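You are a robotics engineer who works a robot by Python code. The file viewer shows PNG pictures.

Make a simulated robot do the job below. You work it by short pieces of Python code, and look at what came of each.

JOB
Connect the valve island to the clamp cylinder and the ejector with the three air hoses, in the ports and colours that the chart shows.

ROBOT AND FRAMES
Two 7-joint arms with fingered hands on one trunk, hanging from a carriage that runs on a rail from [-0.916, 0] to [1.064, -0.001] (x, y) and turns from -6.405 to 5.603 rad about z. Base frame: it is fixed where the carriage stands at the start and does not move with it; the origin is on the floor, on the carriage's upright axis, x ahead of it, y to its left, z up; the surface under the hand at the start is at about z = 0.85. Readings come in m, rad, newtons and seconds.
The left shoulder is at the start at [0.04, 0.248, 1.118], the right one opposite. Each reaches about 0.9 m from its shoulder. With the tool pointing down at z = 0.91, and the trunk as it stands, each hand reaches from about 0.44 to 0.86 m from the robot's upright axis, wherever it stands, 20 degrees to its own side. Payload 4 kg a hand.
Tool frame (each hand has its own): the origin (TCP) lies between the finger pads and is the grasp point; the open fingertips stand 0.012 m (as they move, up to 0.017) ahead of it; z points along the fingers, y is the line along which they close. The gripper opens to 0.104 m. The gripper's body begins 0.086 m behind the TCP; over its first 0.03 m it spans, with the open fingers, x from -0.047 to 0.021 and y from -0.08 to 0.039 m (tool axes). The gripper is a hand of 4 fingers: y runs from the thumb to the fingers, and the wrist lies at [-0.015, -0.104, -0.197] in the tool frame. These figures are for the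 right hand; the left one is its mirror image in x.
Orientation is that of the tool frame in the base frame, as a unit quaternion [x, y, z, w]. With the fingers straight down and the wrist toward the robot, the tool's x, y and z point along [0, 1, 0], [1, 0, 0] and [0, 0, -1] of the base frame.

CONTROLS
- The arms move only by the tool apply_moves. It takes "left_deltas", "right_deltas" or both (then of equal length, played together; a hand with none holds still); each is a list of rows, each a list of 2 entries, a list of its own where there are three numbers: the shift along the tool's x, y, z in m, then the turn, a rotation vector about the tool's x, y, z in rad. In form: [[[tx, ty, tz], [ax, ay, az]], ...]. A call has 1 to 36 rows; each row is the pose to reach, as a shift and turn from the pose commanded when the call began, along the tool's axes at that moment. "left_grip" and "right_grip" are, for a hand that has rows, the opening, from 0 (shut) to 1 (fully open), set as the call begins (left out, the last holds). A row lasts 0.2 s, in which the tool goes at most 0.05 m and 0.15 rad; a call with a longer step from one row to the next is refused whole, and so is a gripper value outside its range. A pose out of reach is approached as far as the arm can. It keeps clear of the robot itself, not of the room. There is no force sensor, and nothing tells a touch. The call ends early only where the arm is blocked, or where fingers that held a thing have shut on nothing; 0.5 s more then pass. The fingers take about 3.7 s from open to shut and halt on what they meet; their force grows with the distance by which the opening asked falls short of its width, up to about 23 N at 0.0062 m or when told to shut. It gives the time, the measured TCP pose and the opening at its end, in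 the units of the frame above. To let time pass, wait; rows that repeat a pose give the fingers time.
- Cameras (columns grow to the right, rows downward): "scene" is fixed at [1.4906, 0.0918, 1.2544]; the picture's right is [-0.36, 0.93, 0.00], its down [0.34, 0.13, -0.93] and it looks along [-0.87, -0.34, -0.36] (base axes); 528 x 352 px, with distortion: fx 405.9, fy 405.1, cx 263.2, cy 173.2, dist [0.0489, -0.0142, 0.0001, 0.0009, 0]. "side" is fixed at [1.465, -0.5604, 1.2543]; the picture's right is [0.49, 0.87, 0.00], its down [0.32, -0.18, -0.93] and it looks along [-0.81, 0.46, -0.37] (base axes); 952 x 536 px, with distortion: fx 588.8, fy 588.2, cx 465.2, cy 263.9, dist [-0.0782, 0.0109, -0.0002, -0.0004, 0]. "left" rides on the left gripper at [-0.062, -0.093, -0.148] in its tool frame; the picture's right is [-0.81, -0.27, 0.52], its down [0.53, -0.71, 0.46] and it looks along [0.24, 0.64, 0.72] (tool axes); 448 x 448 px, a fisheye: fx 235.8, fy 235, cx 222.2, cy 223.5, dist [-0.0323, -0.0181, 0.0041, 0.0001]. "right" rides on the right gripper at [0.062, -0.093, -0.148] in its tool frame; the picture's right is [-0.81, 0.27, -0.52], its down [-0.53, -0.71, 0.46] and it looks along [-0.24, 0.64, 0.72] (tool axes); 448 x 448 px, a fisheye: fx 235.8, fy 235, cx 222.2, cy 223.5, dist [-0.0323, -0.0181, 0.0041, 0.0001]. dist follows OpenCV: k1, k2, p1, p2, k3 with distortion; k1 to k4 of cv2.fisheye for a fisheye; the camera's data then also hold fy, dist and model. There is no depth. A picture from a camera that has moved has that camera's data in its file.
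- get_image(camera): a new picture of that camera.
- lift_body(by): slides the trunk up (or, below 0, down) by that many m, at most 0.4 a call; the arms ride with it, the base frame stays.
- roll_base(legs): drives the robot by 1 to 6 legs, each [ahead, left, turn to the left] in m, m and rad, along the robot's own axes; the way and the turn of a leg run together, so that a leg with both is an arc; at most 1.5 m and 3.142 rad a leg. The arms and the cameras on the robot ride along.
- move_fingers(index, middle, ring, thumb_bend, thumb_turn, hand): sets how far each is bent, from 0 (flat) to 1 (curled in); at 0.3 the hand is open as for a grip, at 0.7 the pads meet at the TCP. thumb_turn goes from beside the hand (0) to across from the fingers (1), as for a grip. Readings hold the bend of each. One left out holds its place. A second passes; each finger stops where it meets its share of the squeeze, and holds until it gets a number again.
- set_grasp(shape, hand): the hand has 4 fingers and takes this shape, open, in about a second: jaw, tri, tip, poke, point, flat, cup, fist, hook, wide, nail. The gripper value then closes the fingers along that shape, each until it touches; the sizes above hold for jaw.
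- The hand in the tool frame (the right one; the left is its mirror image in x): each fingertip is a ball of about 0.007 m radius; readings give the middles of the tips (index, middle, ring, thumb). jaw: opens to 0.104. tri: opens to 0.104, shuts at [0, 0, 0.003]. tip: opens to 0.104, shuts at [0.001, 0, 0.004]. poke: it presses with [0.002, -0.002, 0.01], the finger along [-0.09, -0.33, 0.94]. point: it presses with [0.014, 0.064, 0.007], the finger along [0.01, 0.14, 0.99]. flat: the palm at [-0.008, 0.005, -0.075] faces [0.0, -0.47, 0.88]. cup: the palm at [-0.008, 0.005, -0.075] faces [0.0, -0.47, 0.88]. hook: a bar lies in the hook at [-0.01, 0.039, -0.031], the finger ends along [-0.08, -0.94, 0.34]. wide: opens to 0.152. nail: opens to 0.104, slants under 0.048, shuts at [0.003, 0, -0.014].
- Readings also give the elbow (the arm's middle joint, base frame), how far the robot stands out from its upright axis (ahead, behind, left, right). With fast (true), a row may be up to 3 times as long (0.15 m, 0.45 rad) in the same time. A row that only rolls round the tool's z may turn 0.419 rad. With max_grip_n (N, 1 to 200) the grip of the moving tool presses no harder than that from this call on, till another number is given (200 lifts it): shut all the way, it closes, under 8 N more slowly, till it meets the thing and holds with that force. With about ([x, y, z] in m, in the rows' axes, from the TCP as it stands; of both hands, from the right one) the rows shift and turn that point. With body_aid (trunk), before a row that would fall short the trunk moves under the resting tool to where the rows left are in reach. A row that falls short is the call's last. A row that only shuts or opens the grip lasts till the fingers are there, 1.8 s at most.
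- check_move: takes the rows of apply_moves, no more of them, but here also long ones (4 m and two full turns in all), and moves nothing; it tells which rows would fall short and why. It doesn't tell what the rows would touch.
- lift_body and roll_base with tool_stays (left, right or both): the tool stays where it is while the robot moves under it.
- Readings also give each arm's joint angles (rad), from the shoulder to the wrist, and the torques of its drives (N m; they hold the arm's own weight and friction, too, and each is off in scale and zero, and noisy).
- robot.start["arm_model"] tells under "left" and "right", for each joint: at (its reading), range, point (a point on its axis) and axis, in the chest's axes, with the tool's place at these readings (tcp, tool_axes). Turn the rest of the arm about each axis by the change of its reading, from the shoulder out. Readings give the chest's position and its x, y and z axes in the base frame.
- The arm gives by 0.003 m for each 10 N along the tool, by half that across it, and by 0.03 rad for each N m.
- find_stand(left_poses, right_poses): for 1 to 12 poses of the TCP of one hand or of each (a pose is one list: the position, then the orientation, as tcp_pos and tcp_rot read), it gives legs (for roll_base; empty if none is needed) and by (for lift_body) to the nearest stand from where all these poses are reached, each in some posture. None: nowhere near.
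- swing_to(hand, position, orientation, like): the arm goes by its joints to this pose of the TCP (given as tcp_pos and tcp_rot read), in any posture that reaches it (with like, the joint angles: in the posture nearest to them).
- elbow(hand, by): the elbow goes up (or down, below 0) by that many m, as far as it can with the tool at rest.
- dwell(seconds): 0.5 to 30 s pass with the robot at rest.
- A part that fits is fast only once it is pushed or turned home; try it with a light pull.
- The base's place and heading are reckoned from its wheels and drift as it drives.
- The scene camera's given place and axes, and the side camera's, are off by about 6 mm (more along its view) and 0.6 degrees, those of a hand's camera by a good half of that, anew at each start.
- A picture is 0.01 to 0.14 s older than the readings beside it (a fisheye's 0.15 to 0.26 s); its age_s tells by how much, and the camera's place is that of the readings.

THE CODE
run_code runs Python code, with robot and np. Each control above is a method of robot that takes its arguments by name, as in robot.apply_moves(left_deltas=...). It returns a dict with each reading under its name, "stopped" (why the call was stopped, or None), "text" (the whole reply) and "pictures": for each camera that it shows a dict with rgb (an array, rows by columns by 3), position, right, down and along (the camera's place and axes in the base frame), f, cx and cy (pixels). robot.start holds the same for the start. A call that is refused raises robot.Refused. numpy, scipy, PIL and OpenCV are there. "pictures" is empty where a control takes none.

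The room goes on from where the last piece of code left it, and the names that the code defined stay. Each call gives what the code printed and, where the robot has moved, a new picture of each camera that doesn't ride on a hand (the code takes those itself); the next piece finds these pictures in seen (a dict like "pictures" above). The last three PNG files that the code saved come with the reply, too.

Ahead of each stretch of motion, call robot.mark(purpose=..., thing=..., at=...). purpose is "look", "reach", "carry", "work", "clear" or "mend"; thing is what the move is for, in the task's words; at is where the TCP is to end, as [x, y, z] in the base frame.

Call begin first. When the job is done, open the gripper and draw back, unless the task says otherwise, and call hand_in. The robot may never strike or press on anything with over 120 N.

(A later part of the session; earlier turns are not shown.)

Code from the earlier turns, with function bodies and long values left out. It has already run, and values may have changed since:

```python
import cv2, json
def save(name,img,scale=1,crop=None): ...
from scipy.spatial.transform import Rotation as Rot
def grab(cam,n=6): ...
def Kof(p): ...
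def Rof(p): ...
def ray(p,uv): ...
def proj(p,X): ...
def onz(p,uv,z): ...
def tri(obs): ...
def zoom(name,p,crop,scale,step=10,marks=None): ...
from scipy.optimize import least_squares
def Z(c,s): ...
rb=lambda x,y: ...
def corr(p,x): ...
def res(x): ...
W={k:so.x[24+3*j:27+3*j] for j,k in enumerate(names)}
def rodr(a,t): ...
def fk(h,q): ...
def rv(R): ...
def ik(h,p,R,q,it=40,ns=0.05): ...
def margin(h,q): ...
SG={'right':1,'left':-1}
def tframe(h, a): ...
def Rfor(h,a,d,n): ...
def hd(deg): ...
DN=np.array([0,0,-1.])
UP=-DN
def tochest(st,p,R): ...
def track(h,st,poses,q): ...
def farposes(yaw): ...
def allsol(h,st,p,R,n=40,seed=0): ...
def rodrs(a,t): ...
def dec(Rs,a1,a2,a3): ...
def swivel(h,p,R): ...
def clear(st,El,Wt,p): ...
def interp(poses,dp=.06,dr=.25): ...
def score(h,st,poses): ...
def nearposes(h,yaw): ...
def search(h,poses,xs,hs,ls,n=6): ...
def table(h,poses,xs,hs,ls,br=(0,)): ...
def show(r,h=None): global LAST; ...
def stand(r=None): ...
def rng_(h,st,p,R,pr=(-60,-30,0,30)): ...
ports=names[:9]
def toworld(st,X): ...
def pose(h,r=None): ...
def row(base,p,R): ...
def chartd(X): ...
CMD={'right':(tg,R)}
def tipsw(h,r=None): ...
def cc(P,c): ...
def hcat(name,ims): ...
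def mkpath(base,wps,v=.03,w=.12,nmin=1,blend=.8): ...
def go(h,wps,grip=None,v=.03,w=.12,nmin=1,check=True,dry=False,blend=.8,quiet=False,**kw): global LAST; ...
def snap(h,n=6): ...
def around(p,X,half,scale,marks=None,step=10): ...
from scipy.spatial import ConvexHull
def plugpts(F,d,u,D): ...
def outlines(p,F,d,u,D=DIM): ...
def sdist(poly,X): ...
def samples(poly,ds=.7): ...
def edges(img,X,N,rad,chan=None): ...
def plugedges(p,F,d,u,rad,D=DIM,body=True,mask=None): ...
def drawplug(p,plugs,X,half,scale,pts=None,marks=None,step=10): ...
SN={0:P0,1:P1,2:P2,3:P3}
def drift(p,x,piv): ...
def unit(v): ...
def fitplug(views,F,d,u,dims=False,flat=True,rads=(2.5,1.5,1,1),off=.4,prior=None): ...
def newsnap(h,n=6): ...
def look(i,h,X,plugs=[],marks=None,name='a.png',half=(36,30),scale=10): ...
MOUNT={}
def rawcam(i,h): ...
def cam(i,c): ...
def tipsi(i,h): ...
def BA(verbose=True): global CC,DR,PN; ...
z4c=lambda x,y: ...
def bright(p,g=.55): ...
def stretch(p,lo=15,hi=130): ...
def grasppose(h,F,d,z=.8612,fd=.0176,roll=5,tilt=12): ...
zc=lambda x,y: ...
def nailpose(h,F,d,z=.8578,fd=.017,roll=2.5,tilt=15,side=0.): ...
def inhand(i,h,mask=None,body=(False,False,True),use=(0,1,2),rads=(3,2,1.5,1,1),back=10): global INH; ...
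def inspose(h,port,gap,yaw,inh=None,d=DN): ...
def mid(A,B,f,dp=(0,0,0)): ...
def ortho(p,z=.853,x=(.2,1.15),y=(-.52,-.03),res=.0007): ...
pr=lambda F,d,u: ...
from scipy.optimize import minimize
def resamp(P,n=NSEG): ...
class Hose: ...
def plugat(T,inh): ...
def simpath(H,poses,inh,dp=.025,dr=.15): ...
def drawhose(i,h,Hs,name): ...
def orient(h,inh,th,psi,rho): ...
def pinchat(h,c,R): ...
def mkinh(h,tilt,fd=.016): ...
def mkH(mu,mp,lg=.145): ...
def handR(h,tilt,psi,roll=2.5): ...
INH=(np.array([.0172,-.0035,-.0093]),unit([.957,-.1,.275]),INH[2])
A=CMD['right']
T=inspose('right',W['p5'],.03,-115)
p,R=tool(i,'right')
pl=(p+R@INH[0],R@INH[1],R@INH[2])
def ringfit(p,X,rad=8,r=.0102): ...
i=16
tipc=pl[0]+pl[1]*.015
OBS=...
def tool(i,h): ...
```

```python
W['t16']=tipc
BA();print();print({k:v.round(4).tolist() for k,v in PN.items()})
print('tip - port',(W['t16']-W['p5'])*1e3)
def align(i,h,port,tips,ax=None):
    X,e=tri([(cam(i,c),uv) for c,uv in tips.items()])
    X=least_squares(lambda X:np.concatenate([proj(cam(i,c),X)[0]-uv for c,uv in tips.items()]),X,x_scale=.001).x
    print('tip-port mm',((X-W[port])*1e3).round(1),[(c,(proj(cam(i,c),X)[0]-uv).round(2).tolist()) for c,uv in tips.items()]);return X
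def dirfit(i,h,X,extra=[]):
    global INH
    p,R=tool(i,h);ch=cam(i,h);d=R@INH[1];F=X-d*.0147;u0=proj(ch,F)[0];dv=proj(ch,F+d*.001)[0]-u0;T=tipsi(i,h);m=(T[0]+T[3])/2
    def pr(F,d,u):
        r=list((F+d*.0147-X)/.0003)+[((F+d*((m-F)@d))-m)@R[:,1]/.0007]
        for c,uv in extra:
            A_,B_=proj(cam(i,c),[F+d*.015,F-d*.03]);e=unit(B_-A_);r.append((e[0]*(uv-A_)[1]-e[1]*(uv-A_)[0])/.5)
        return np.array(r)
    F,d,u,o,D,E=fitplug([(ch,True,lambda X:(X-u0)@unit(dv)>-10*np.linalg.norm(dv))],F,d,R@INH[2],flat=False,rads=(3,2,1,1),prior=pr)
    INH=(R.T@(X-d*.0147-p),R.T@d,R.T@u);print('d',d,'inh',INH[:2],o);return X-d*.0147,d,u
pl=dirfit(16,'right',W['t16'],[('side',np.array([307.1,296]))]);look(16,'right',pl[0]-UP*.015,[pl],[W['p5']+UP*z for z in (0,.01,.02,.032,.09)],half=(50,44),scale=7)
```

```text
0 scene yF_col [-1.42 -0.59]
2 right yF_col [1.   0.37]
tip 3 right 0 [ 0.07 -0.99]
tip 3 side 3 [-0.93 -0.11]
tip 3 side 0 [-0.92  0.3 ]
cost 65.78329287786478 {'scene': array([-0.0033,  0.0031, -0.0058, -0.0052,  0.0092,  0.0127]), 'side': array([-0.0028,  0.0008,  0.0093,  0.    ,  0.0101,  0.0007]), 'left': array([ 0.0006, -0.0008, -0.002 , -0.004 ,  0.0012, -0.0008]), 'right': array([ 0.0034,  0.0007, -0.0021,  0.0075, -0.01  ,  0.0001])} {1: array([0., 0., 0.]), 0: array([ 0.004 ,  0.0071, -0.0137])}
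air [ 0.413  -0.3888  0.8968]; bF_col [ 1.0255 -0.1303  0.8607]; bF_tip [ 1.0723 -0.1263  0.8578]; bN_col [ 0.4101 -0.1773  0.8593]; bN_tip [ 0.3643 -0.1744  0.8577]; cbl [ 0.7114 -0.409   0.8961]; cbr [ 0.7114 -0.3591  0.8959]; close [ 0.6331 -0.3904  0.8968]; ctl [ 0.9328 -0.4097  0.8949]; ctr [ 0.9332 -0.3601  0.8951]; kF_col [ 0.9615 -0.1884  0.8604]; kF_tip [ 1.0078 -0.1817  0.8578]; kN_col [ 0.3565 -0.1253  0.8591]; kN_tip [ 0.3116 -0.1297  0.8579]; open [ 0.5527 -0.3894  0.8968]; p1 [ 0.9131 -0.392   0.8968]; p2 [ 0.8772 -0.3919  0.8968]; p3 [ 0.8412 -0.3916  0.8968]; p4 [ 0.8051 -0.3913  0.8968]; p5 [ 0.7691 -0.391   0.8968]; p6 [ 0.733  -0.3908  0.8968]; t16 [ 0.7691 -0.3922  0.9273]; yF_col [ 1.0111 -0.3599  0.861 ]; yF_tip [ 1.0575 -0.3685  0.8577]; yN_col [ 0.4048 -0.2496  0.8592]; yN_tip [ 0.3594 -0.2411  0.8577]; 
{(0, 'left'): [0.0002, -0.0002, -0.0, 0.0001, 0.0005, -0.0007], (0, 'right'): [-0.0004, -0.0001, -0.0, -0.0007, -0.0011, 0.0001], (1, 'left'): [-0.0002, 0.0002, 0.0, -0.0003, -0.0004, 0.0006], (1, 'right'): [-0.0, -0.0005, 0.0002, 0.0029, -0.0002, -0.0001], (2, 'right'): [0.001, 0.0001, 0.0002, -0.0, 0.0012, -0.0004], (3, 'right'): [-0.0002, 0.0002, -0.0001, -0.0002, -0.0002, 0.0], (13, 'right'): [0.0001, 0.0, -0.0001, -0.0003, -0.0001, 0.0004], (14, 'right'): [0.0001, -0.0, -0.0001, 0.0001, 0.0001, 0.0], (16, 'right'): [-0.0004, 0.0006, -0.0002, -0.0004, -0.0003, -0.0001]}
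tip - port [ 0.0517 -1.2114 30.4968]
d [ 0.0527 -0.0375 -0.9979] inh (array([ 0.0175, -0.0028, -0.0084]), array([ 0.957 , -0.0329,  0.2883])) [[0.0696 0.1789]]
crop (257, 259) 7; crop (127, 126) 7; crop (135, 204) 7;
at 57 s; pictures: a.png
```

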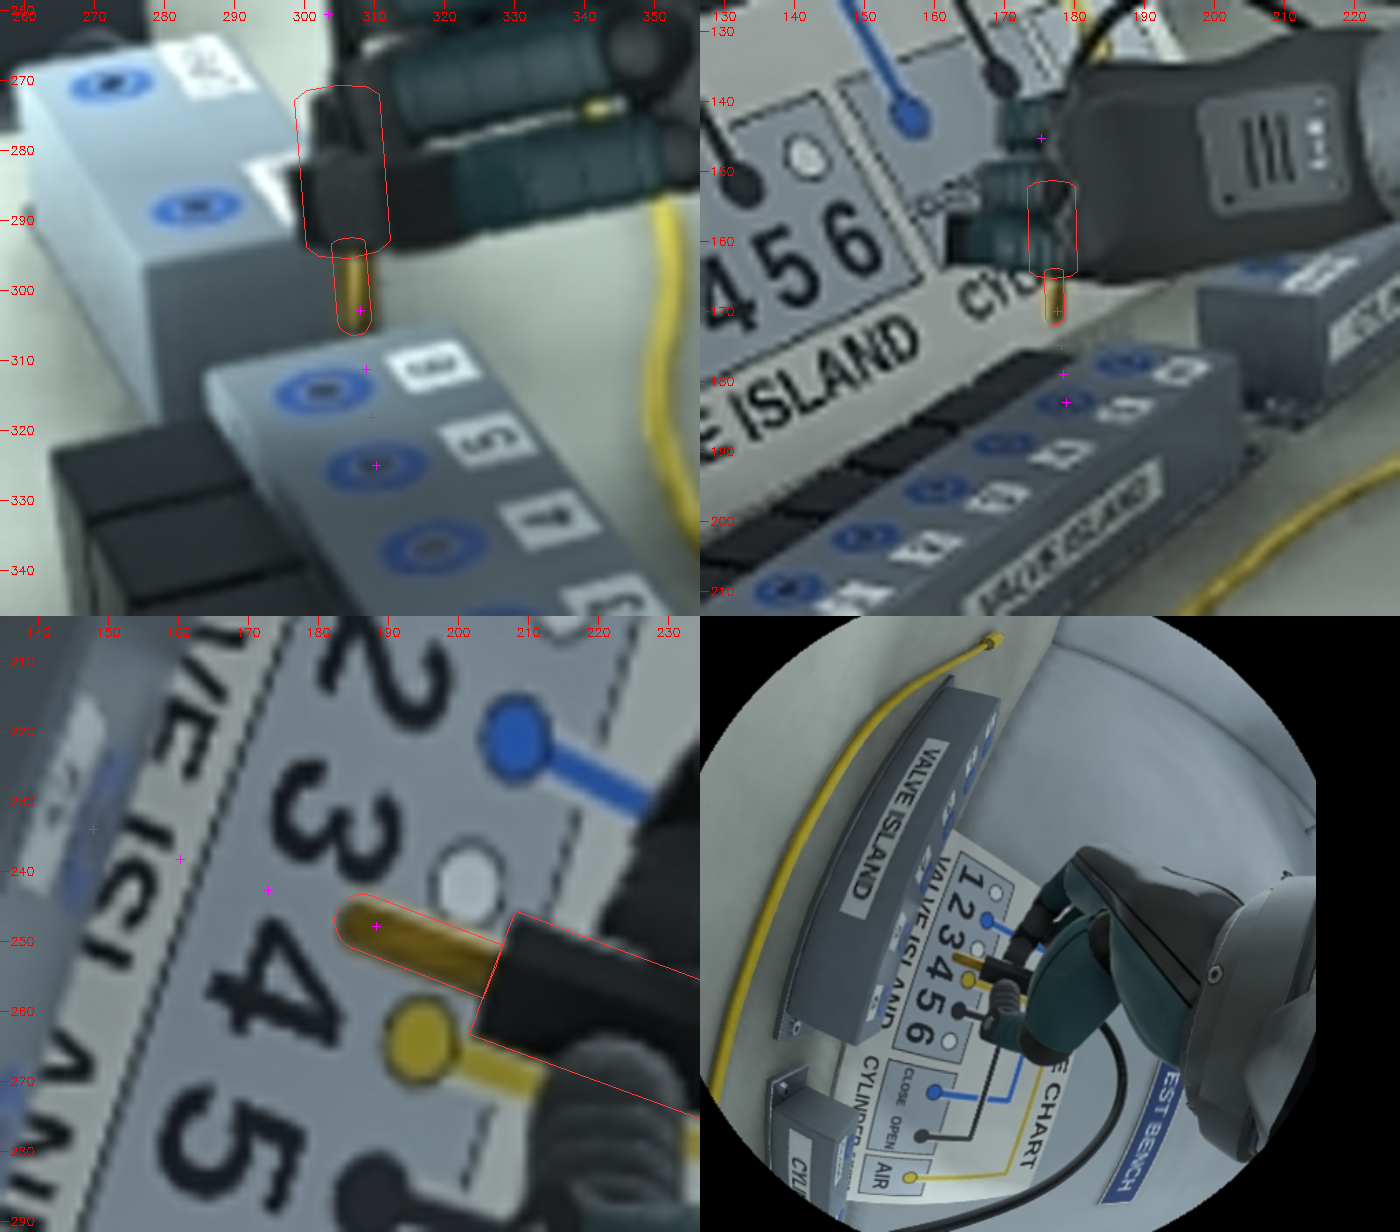

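```python
def correct(h,X,d,Xt,g=1.):
    Rc=cv2.Rodrigues(np.cross(d,DN)*g)[0];p,R=CMD[h];return Xt+Rc@(p-X),Rc@R
T=correct('right',W['t16'],pl[1],W['p5']+UP*.0055)
r=go('right',[T],v=.008)
def tipviews(i,h,name='a.png'):
    p,R=tool(i,h);tc=p+R@(INH[0]+INH[1]*.0147);ims=[];global ZZ;ZZ={};x0=0
    for c,half,sc_ in (('side',(14,22),16),('scene',(9,14),24),(h,(26,30),12)):
        pc=cam(i,c);u=proj(pc,tc)[0];x,y=int(u[0]-half[0]),int(u[1]-half[1]);ims.append(zoom(None,pc,(x,y,x+2*half[0],y+2*half[1]),sc_,5 if sc_>12 else 10))
        ZZ[c]=(lambda x,y,sc_,x0:lambda a_,b_:Z((x,y),sc_)(a_-x0,b_))(x,y,sc_,x0);print(c,'pred',((u-[x,y]+.5)*sc_-.5+[x0,0]).round());x0+=ims[-1].shape[1]
    hcat(name,ims);return tc
i=newsnap('right');tc=tipviews(i,'right');print((tc-W['p5'])*1e3);save('b.png',np.ascontiguousarray(np.rot90(SN[i]['right']['rgb'])),2)
```

```text
stopped None t 61.9 base [0.8827, -0.0035, -1.197] chest [0.8833, -0.0005, 1.448]
right [0.7656, -0.4039, 0.9326] [0.688, 0.412, -0.5, 0.328] open 0.0053 bend [0.74, 1.0, 1.0, 0.5, 1.0]
 q [-0.091, 0.81, -1.223, 1.833, -1.288, -1.318, 0.71] el [0.4656, -0.1962, 1.2029]
 tips [[0.0042, 0.009, -0.0116], [-0.008, -0.0018, -0.0591], [-0.025, -0.0041, -0.0659], [0.0036, -0.014, -0.0149]]
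 tau [2.78, 4.67, 2.25, 6.03, -0.73, -0.44, -0.01]
 rows 5 err mm [ 1.7 -0.2 -0.3] rot [-0.0015 -0.0028  0.0033]
snap 17
side pred [240. 371.]
scene pred [686. 358.]
right pred [1206.  368.]
[-0.0392 -0.4225  6.4236]
at 62 s; pictures: scene, side, a.png, b.png
```

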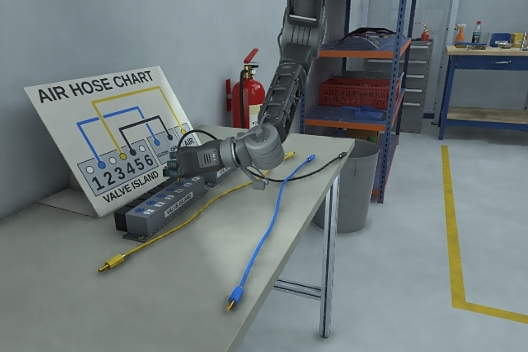

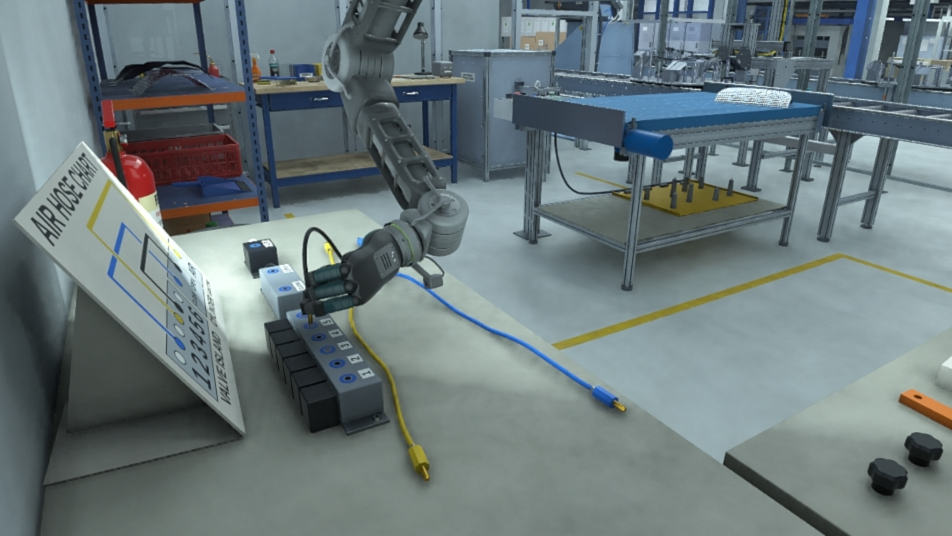

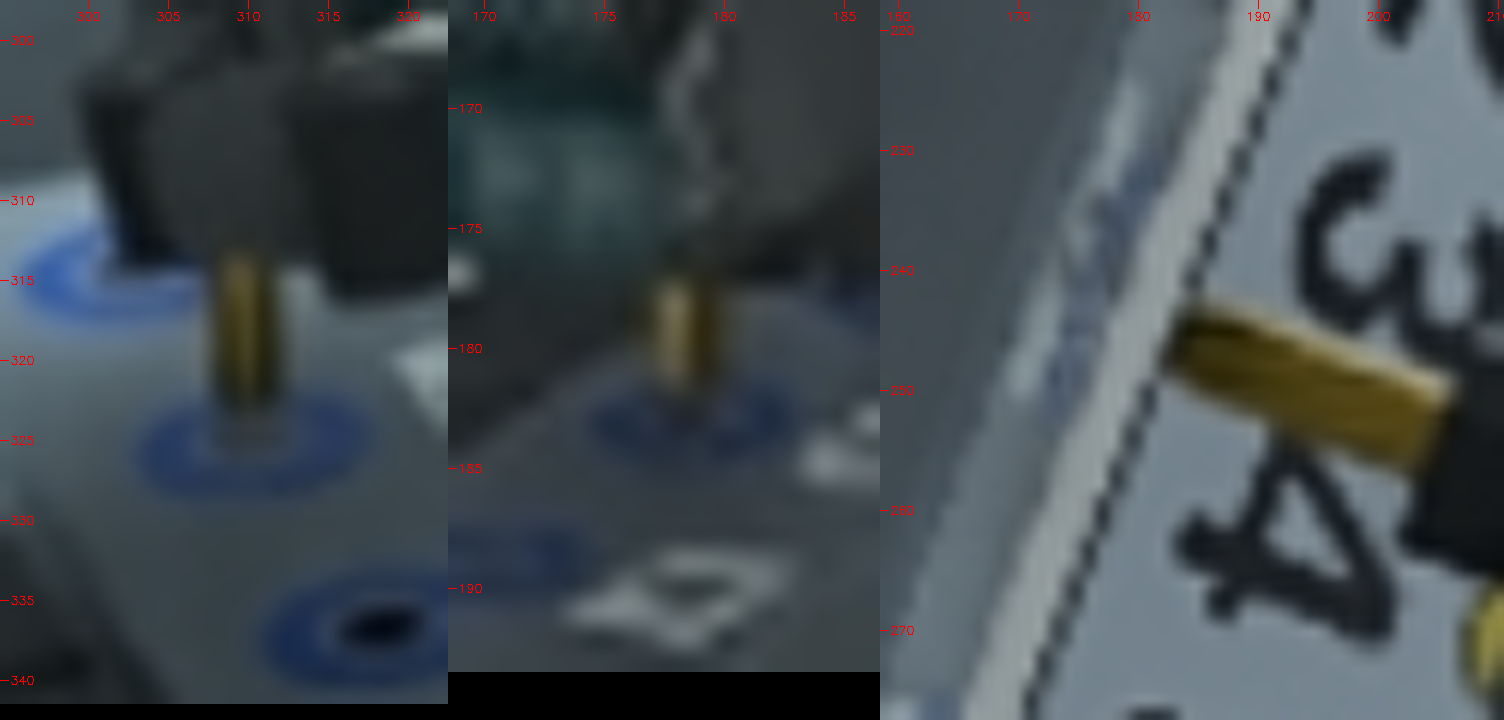

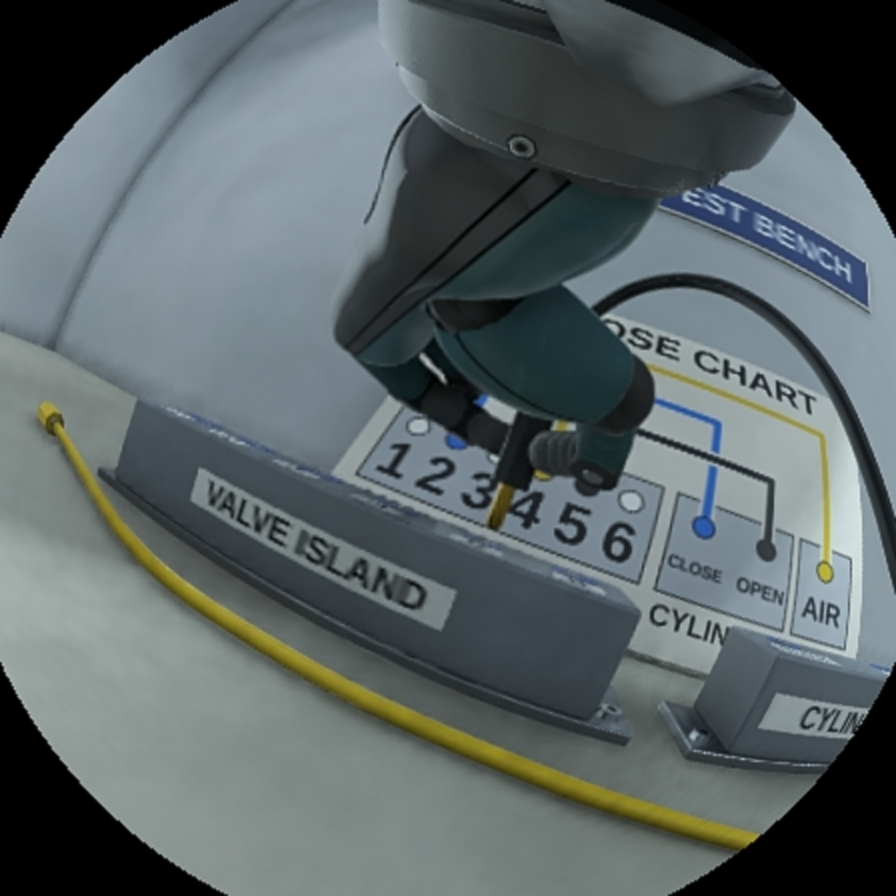

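```python
robot.mark(purpose='work',thing='black air hose into valve island port 5',at=(CMD['right'][0]-UP*.023).tolist())
p,R=CMD['right']
r=go('right',[(p+[.0007,0,-.003],R),(p+[.0007,0,-.012],R)],v=.004)
i=newsnap('right',4);tc=tipviews(i,'right');print((tc-W['p5'])*1e3);save('b.png',np.ascontiguousarray(np.rot90(SN[i]['right']['rgb'])),2)
```

```text
stopped None t 63.4 base [0.8827, -0.0035, -1.197] chest [0.883, -0.0005, 1.448]
right [0.7652, -0.4054, 0.9214] [0.689, 0.412, -0.499, 0.327] open 0.006 bend [0.75, 1.0, 1.0, 0.5, 1.0]
 q [-0.086, 0.785, -1.225, 1.787, -1.297, -1.309, 0.731] el [0.4711, -0.1955, 1.1979]
 tips [[0.0033, 0.0091, -0.0132], [-0.008, -0.0018, -0.0591], [-0.025, -0.0041, -0.0659], [0.0036, -0.014, -0.0149]]
 tau [1.34, 4.89, 1.29, 5.05, -0.24, -0.04, 0.12]
 rows 5 err mm [ 0.6 -1.7  0.5] rot [ 0.0013 -0.0043  0.0022]
snap 18
side pred [243. 369.]
scene pred [688. 370.]
right pred [1206.  368.]
[ 0.0187 -1.2909 -4.812 ]
at 64 s; pictures: scene, side, a.png, b.png
```

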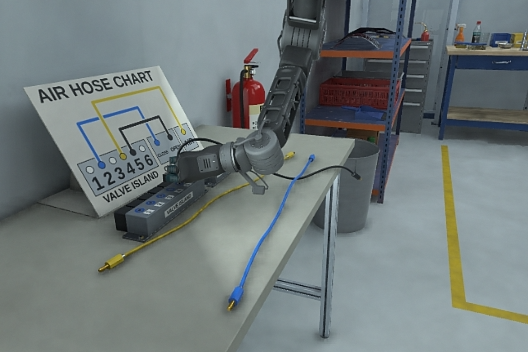

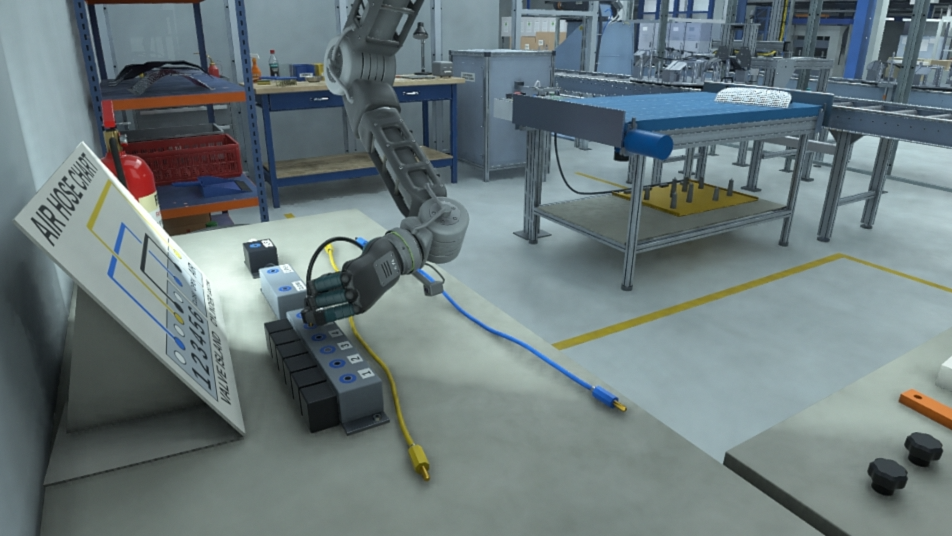

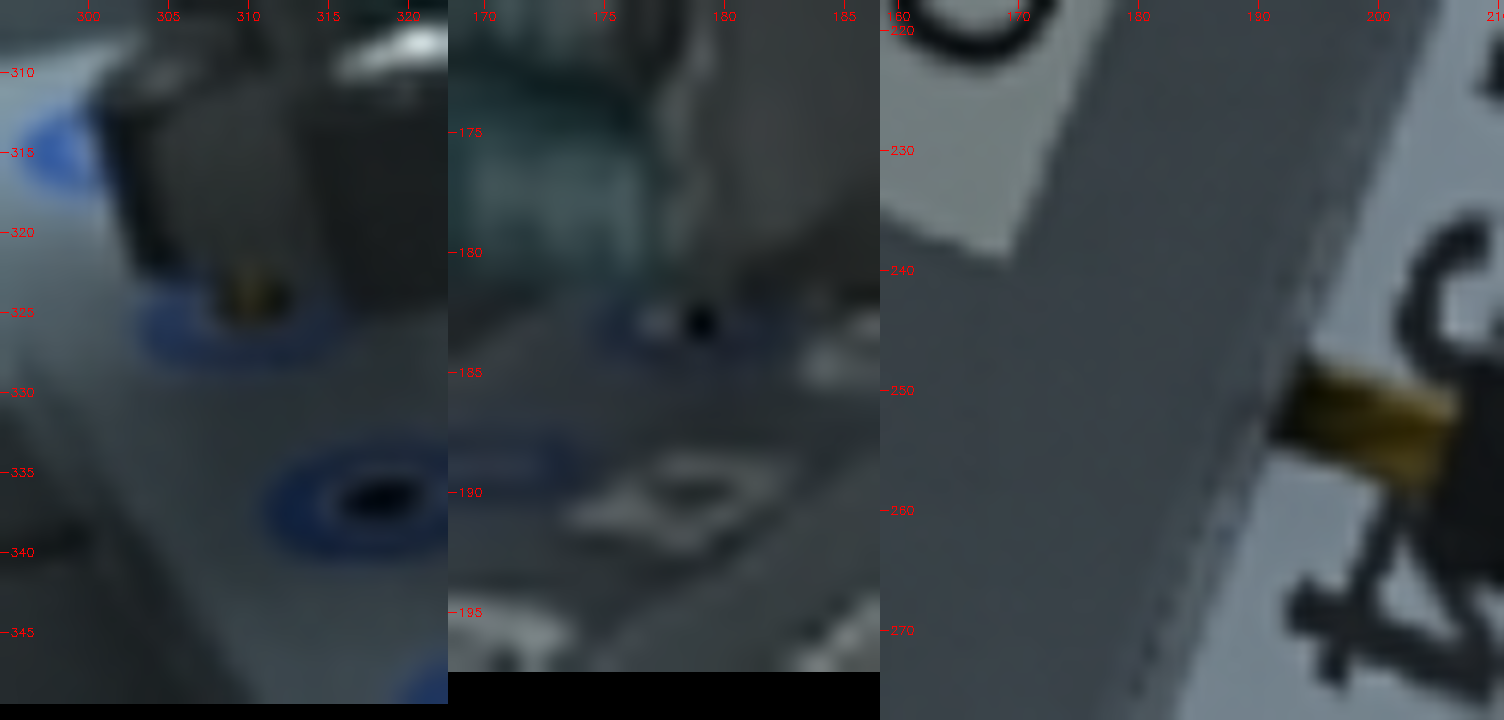

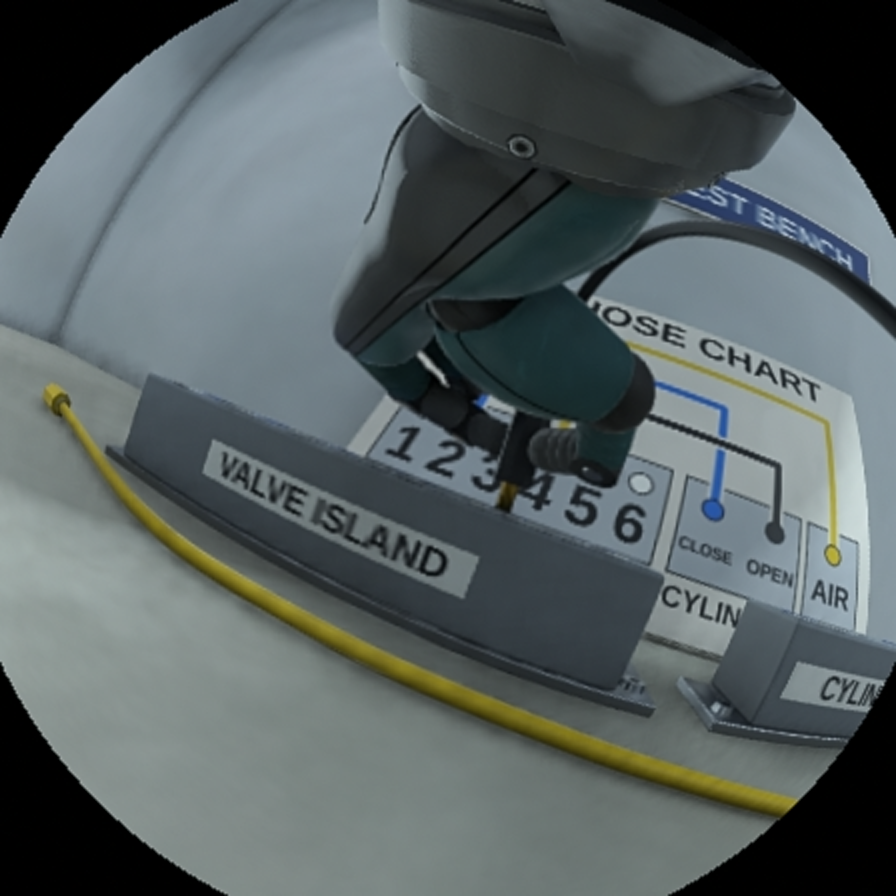

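```python
p,R=CMD['right']
r=go('right',[(p+[0,0,-.0135],R)],v=.004)
def gapview(i,h,port,name='a.png'):
    c=cam(i,h);im=around(stretch(c,10,150),W[port]+UP*.012,(42,42),9,step=10);im2=cv2.resize(np.ascontiguousarray(np.rot90(SN[i][h]['rgb'],SG[h])),(756,756));hcat(name,[im,im2])
    T=tipsi(i,h);print('tips over port mm',((T[[0,3]]-W[port])*1e3).round(1).tolist())
def force(h,r,r0):
    q=np.array(r[h+'_joint angles']);p,R,_,J=fk(h,q);dt=np.array(r[h+'_joint torques'])-r0[h+'_joint torques'];wt=np.array([1,1,1,1,5,5,5.])
    f=np.linalg.lstsq(-J[:3].T*wt[:,None],dt*wt,rcond=None)[0];return rodr(UP,r['robot x, y, heading'][2])@f
i=newsnap('right',4);SN[i]['contact']=True;gapview(i,'right','p5');print(force('right',LAST,SN[17]['r']),force('right',SN[18]['r'],SN[17]['r']))
```

```text
stopped None t 65.7 base [0.8827, -0.0035, -1.197] chest [0.883, -0.0009, 1.448]
right [0.7651, -0.4057, 0.9098] [0.689, 0.411, -0.499, 0.327] open 0.0054 bend [0.75, 1.0, 1.0, 0.5, 1.0]
 q [-0.084, 0.764, -1.227, 1.742, -1.311, -1.302, 0.761] el [0.4724, -0.1931, 1.1945]
 tips [[0.0043, 0.0086, -0.013], [-0.008, -0.0018, -0.0591], [-0.025, -0.0041, -0.0659], [0.0019, -0.0142, -0.0152]]
 tau [-0.08, 4.13, -0.26, 2.92, 0.77, 0.75, 0.31]
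 rows 5 err mm [ 0.5 -2.   2.4] rot [ 0.0003 -0.005   0.0008]
snap 19
crop (179, 219) 9
tips over port mm [[9.9, -6.2, 12.8], [-9.9, 5.3, 14.8]]
[-0.6225 -0.6072  9.0805] [-0.079  -0.7673  2.8635]
at 66 s; pictures: scene, side, a.png
```

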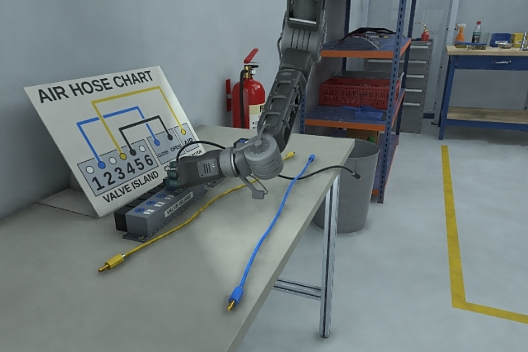

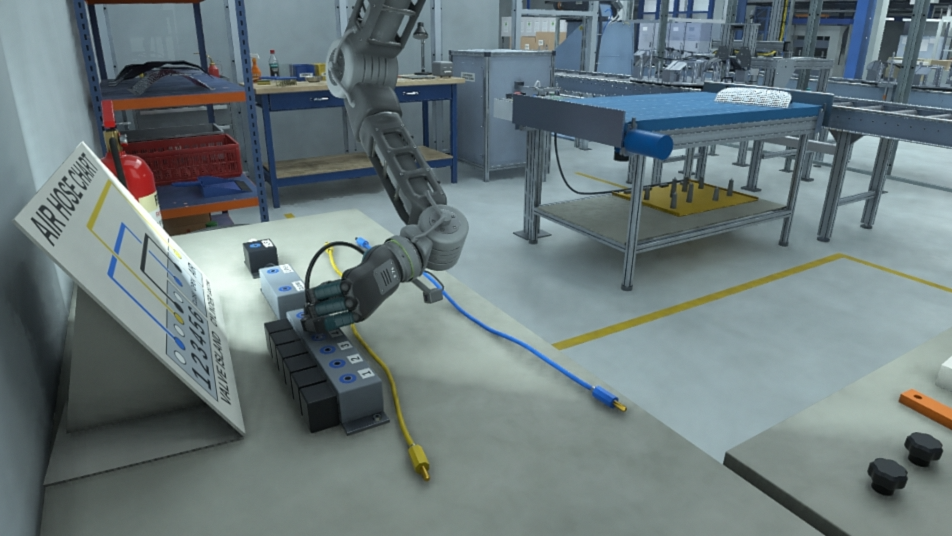

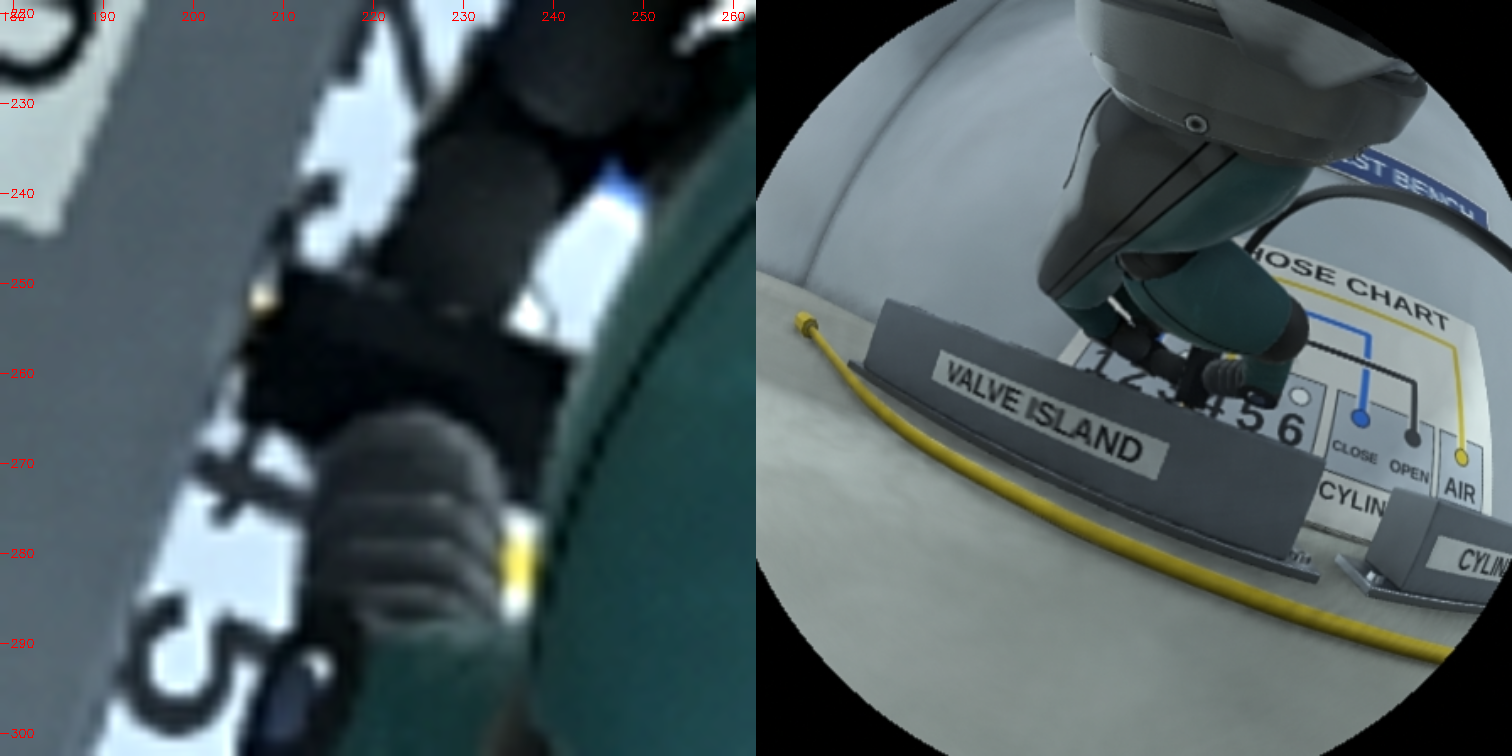

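```python
def gapfig(i,h,port,scale=14):
    c=cam(i,h);P=W[port];print('cam over port',((c['position']-P)*1e3).round(1));u=proj(c,P+UP*.008)[0];x,y=int(u[0]-26),int(u[1]-26)
    im=zoom(None,stretch(c,5,150),(x,y,x+52,y+52),scale,10);f=lambda U:(((U-[x,y]+.5)*scale-.5)).round().astype(np.int32)
    e=np.array([P+[t,.0322,-.0008] for t in np.linspace(-.06,.06,20)]);cv2.polylines(im,[f(proj(c,e))],False,(255,0,0),1)
    for z in (0,.002,.004,.006,.008,.01): cv2.drawMarker(im,tuple(map(int,f(proj(c,P+UP*z))[0])),(0,255,0),cv2.MARKER_CROSS,9,1)
    return im
hcat('a.png',[gapfig(18,'right','p5'),gapfig(19,'right','p5')])
```

```text
cam over port [-15.  172.4   7.3]
cam over port [-14.9 171.8  -4.1]
at 66 s; pictures: a.png
```

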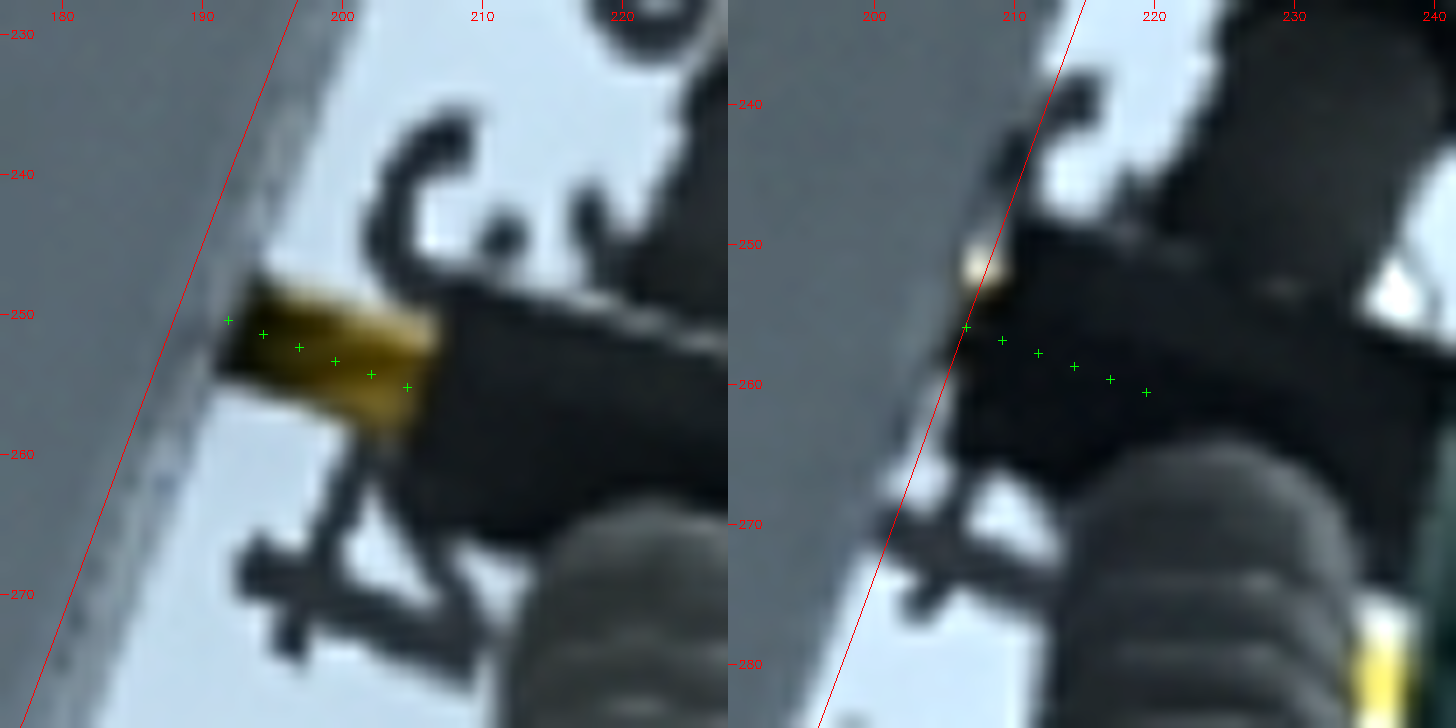

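```python
p,R=CMD['right']
r=go('right',[(p+[0,0.0005,-.004],R)],v=.0015,grip=0.,max_grip_n=22)
i=newsnap('right',4);SN[i]['contact']=True;gapview(i,'right','p5','b.png');print(force('right',LAST,SN[17]['r']))
hcat('a.png',[gapfig(i-1,'right','p5'),gapfig(i,'right','p5')])
```

```text
stopped None t 67.0 base [0.8827, -0.0035, -1.197] chest [0.8827, -0.001, 1.4481]
right [0.7651, -0.4047, 0.9091] [0.689, 0.411, -0.498, 0.328] open 0.0054 bend [0.75, 1.0, 1.0, 0.5, 1.0]
 q [-0.084, 0.759, -1.227, 1.733, -1.314, -1.302, 0.764] el [0.4759, -0.1928, 1.1935]
 tips [[0.0043, 0.0086, -0.013], [-0.008, -0.0018, -0.0591], [-0.025, -0.0041, -0.0659], [0.0016, -0.0128, -0.0161]]
 tau [-1.61, 3.86, -1.23, 1.64, 1.72, 1.78, 0.46]
 rows 5 err mm [ 0.5 -1.5  5.7] rot [-0.0002 -0.0072  0.0025]
snap 20
crop (180, 219) 9
tips over port mm [[10.0, -5.8, 12.1], [-8.3, 5.8, 14.6]]
[-2.0217  0.121  15.6633]
cam over port [-14.9 171.8  -4.1]
cam over port [-14.9 172.2  -5.2]
at 67 s; pictures: scene, side, b.png, a.png
```

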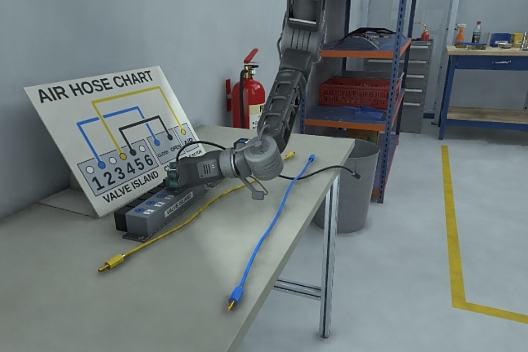

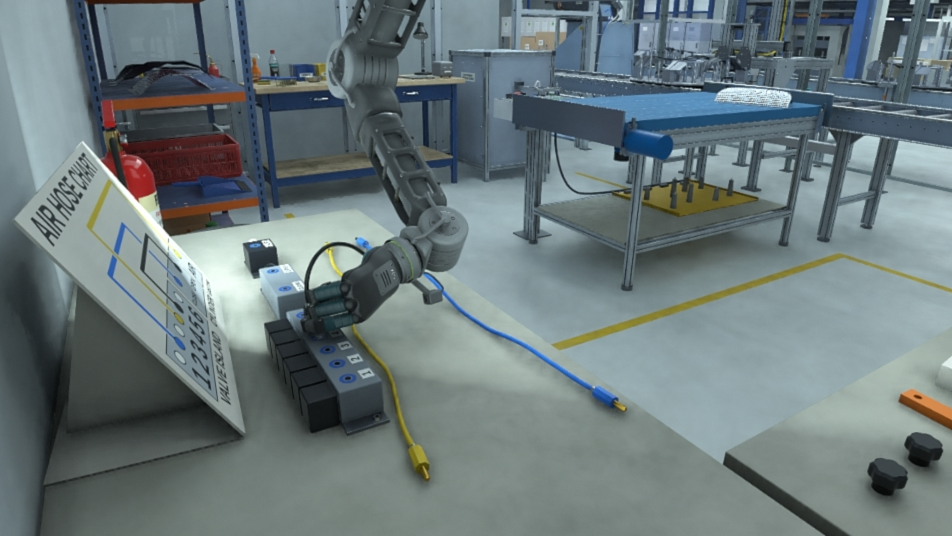

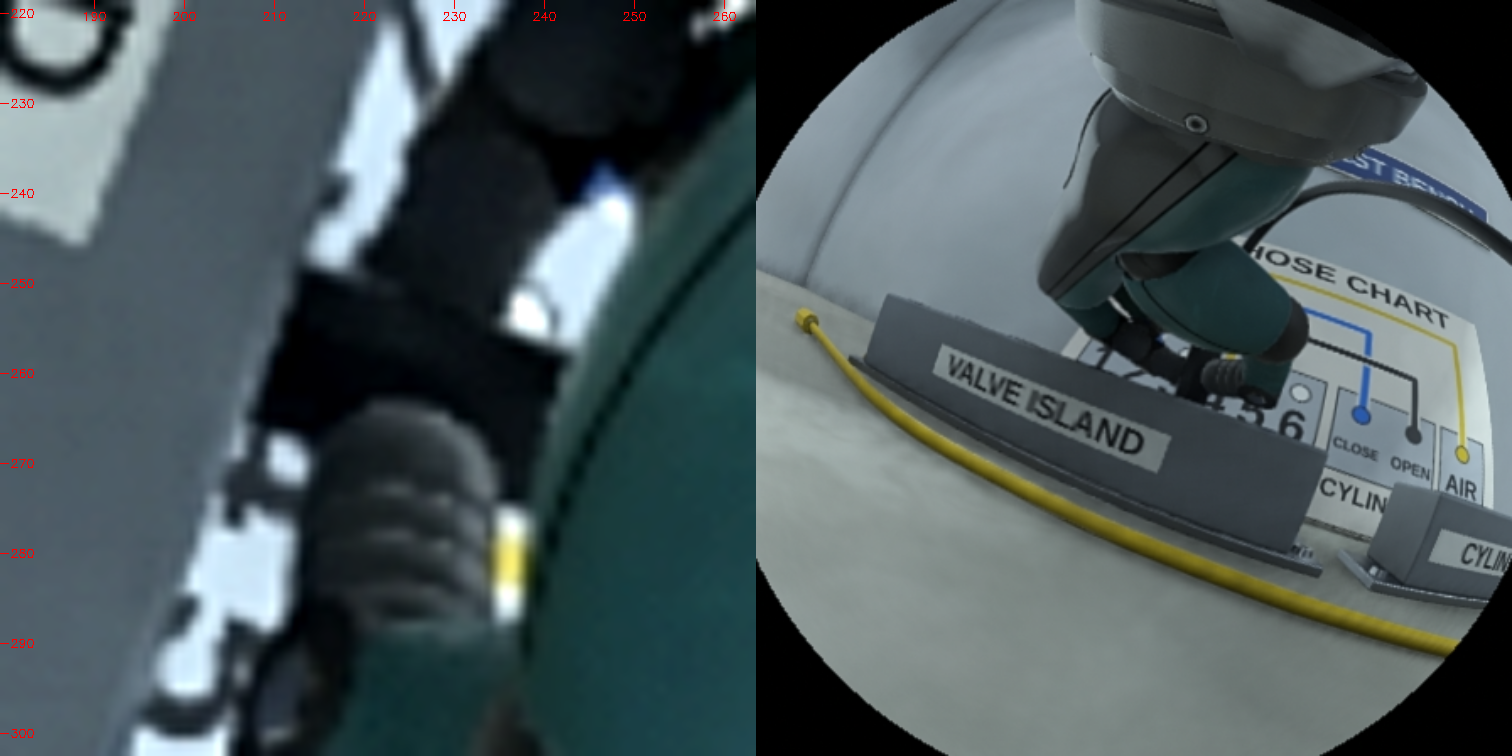

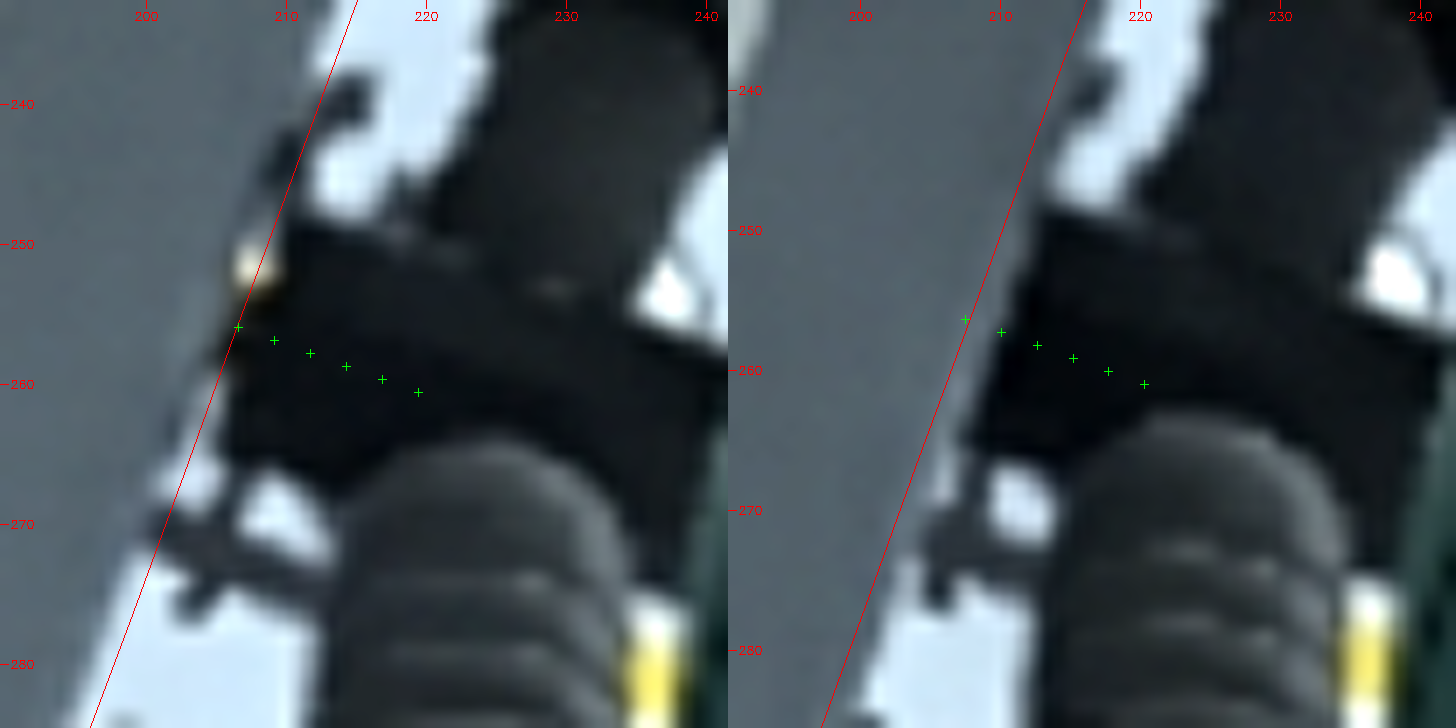

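```python
p,R=CMD['right']
r=go('right',[(p+[0,0,.0105],R)],v=.003)
i=newsnap('right',4);SN[i]['contact']=True;gapview(i,'right','p5','b.png');print(force('right',LAST,SN[17]['r']))
hcat('a.png',[gapfig(i-1,'right','p5'),gapfig(i,'right','p5')])
```

```text
stopped None t 68.1 base [0.8827, -0.0035, -1.197] chest [0.8838, -0.0016, 1.4477]
right [0.7655, -0.4039, 0.9108] [0.689, 0.412, -0.499, 0.326] open 0.0047 bend [0.75, 1.0, 1.0, 0.5, 1.0]
 q [-0.087, 0.768, -1.225, 1.749, -1.307, -1.302, 0.754] el [0.4714, -0.1933, 1.1953]
 tips [[0.0036, 0.0089, -0.012], [-0.008, -0.0018, -0.0591], [-0.025, -0.0041, -0.0659], [0.0032, -0.0131, -0.0155]]
 tau [2.11, 3.52, 1.42, 7.07, -1.48, -0.98, -0.08]
 rows 5 err mm [ 0.9 -0.7 -3.1] rot [ 0.0027 -0.0035  0.0012]
snap 21
crop (178, 219) 9
tips over port mm [[10.1, -6.3, 14.3], [-8.2, 6.5, 14.9]]
[ 0.4229 -4.5183 -5.5872]
cam over port [-14.9 172.2  -5.2]
cam over port [-14.5 172.9  -2.8]
at 68 s; pictures: scene, side, b.png, a.png
```

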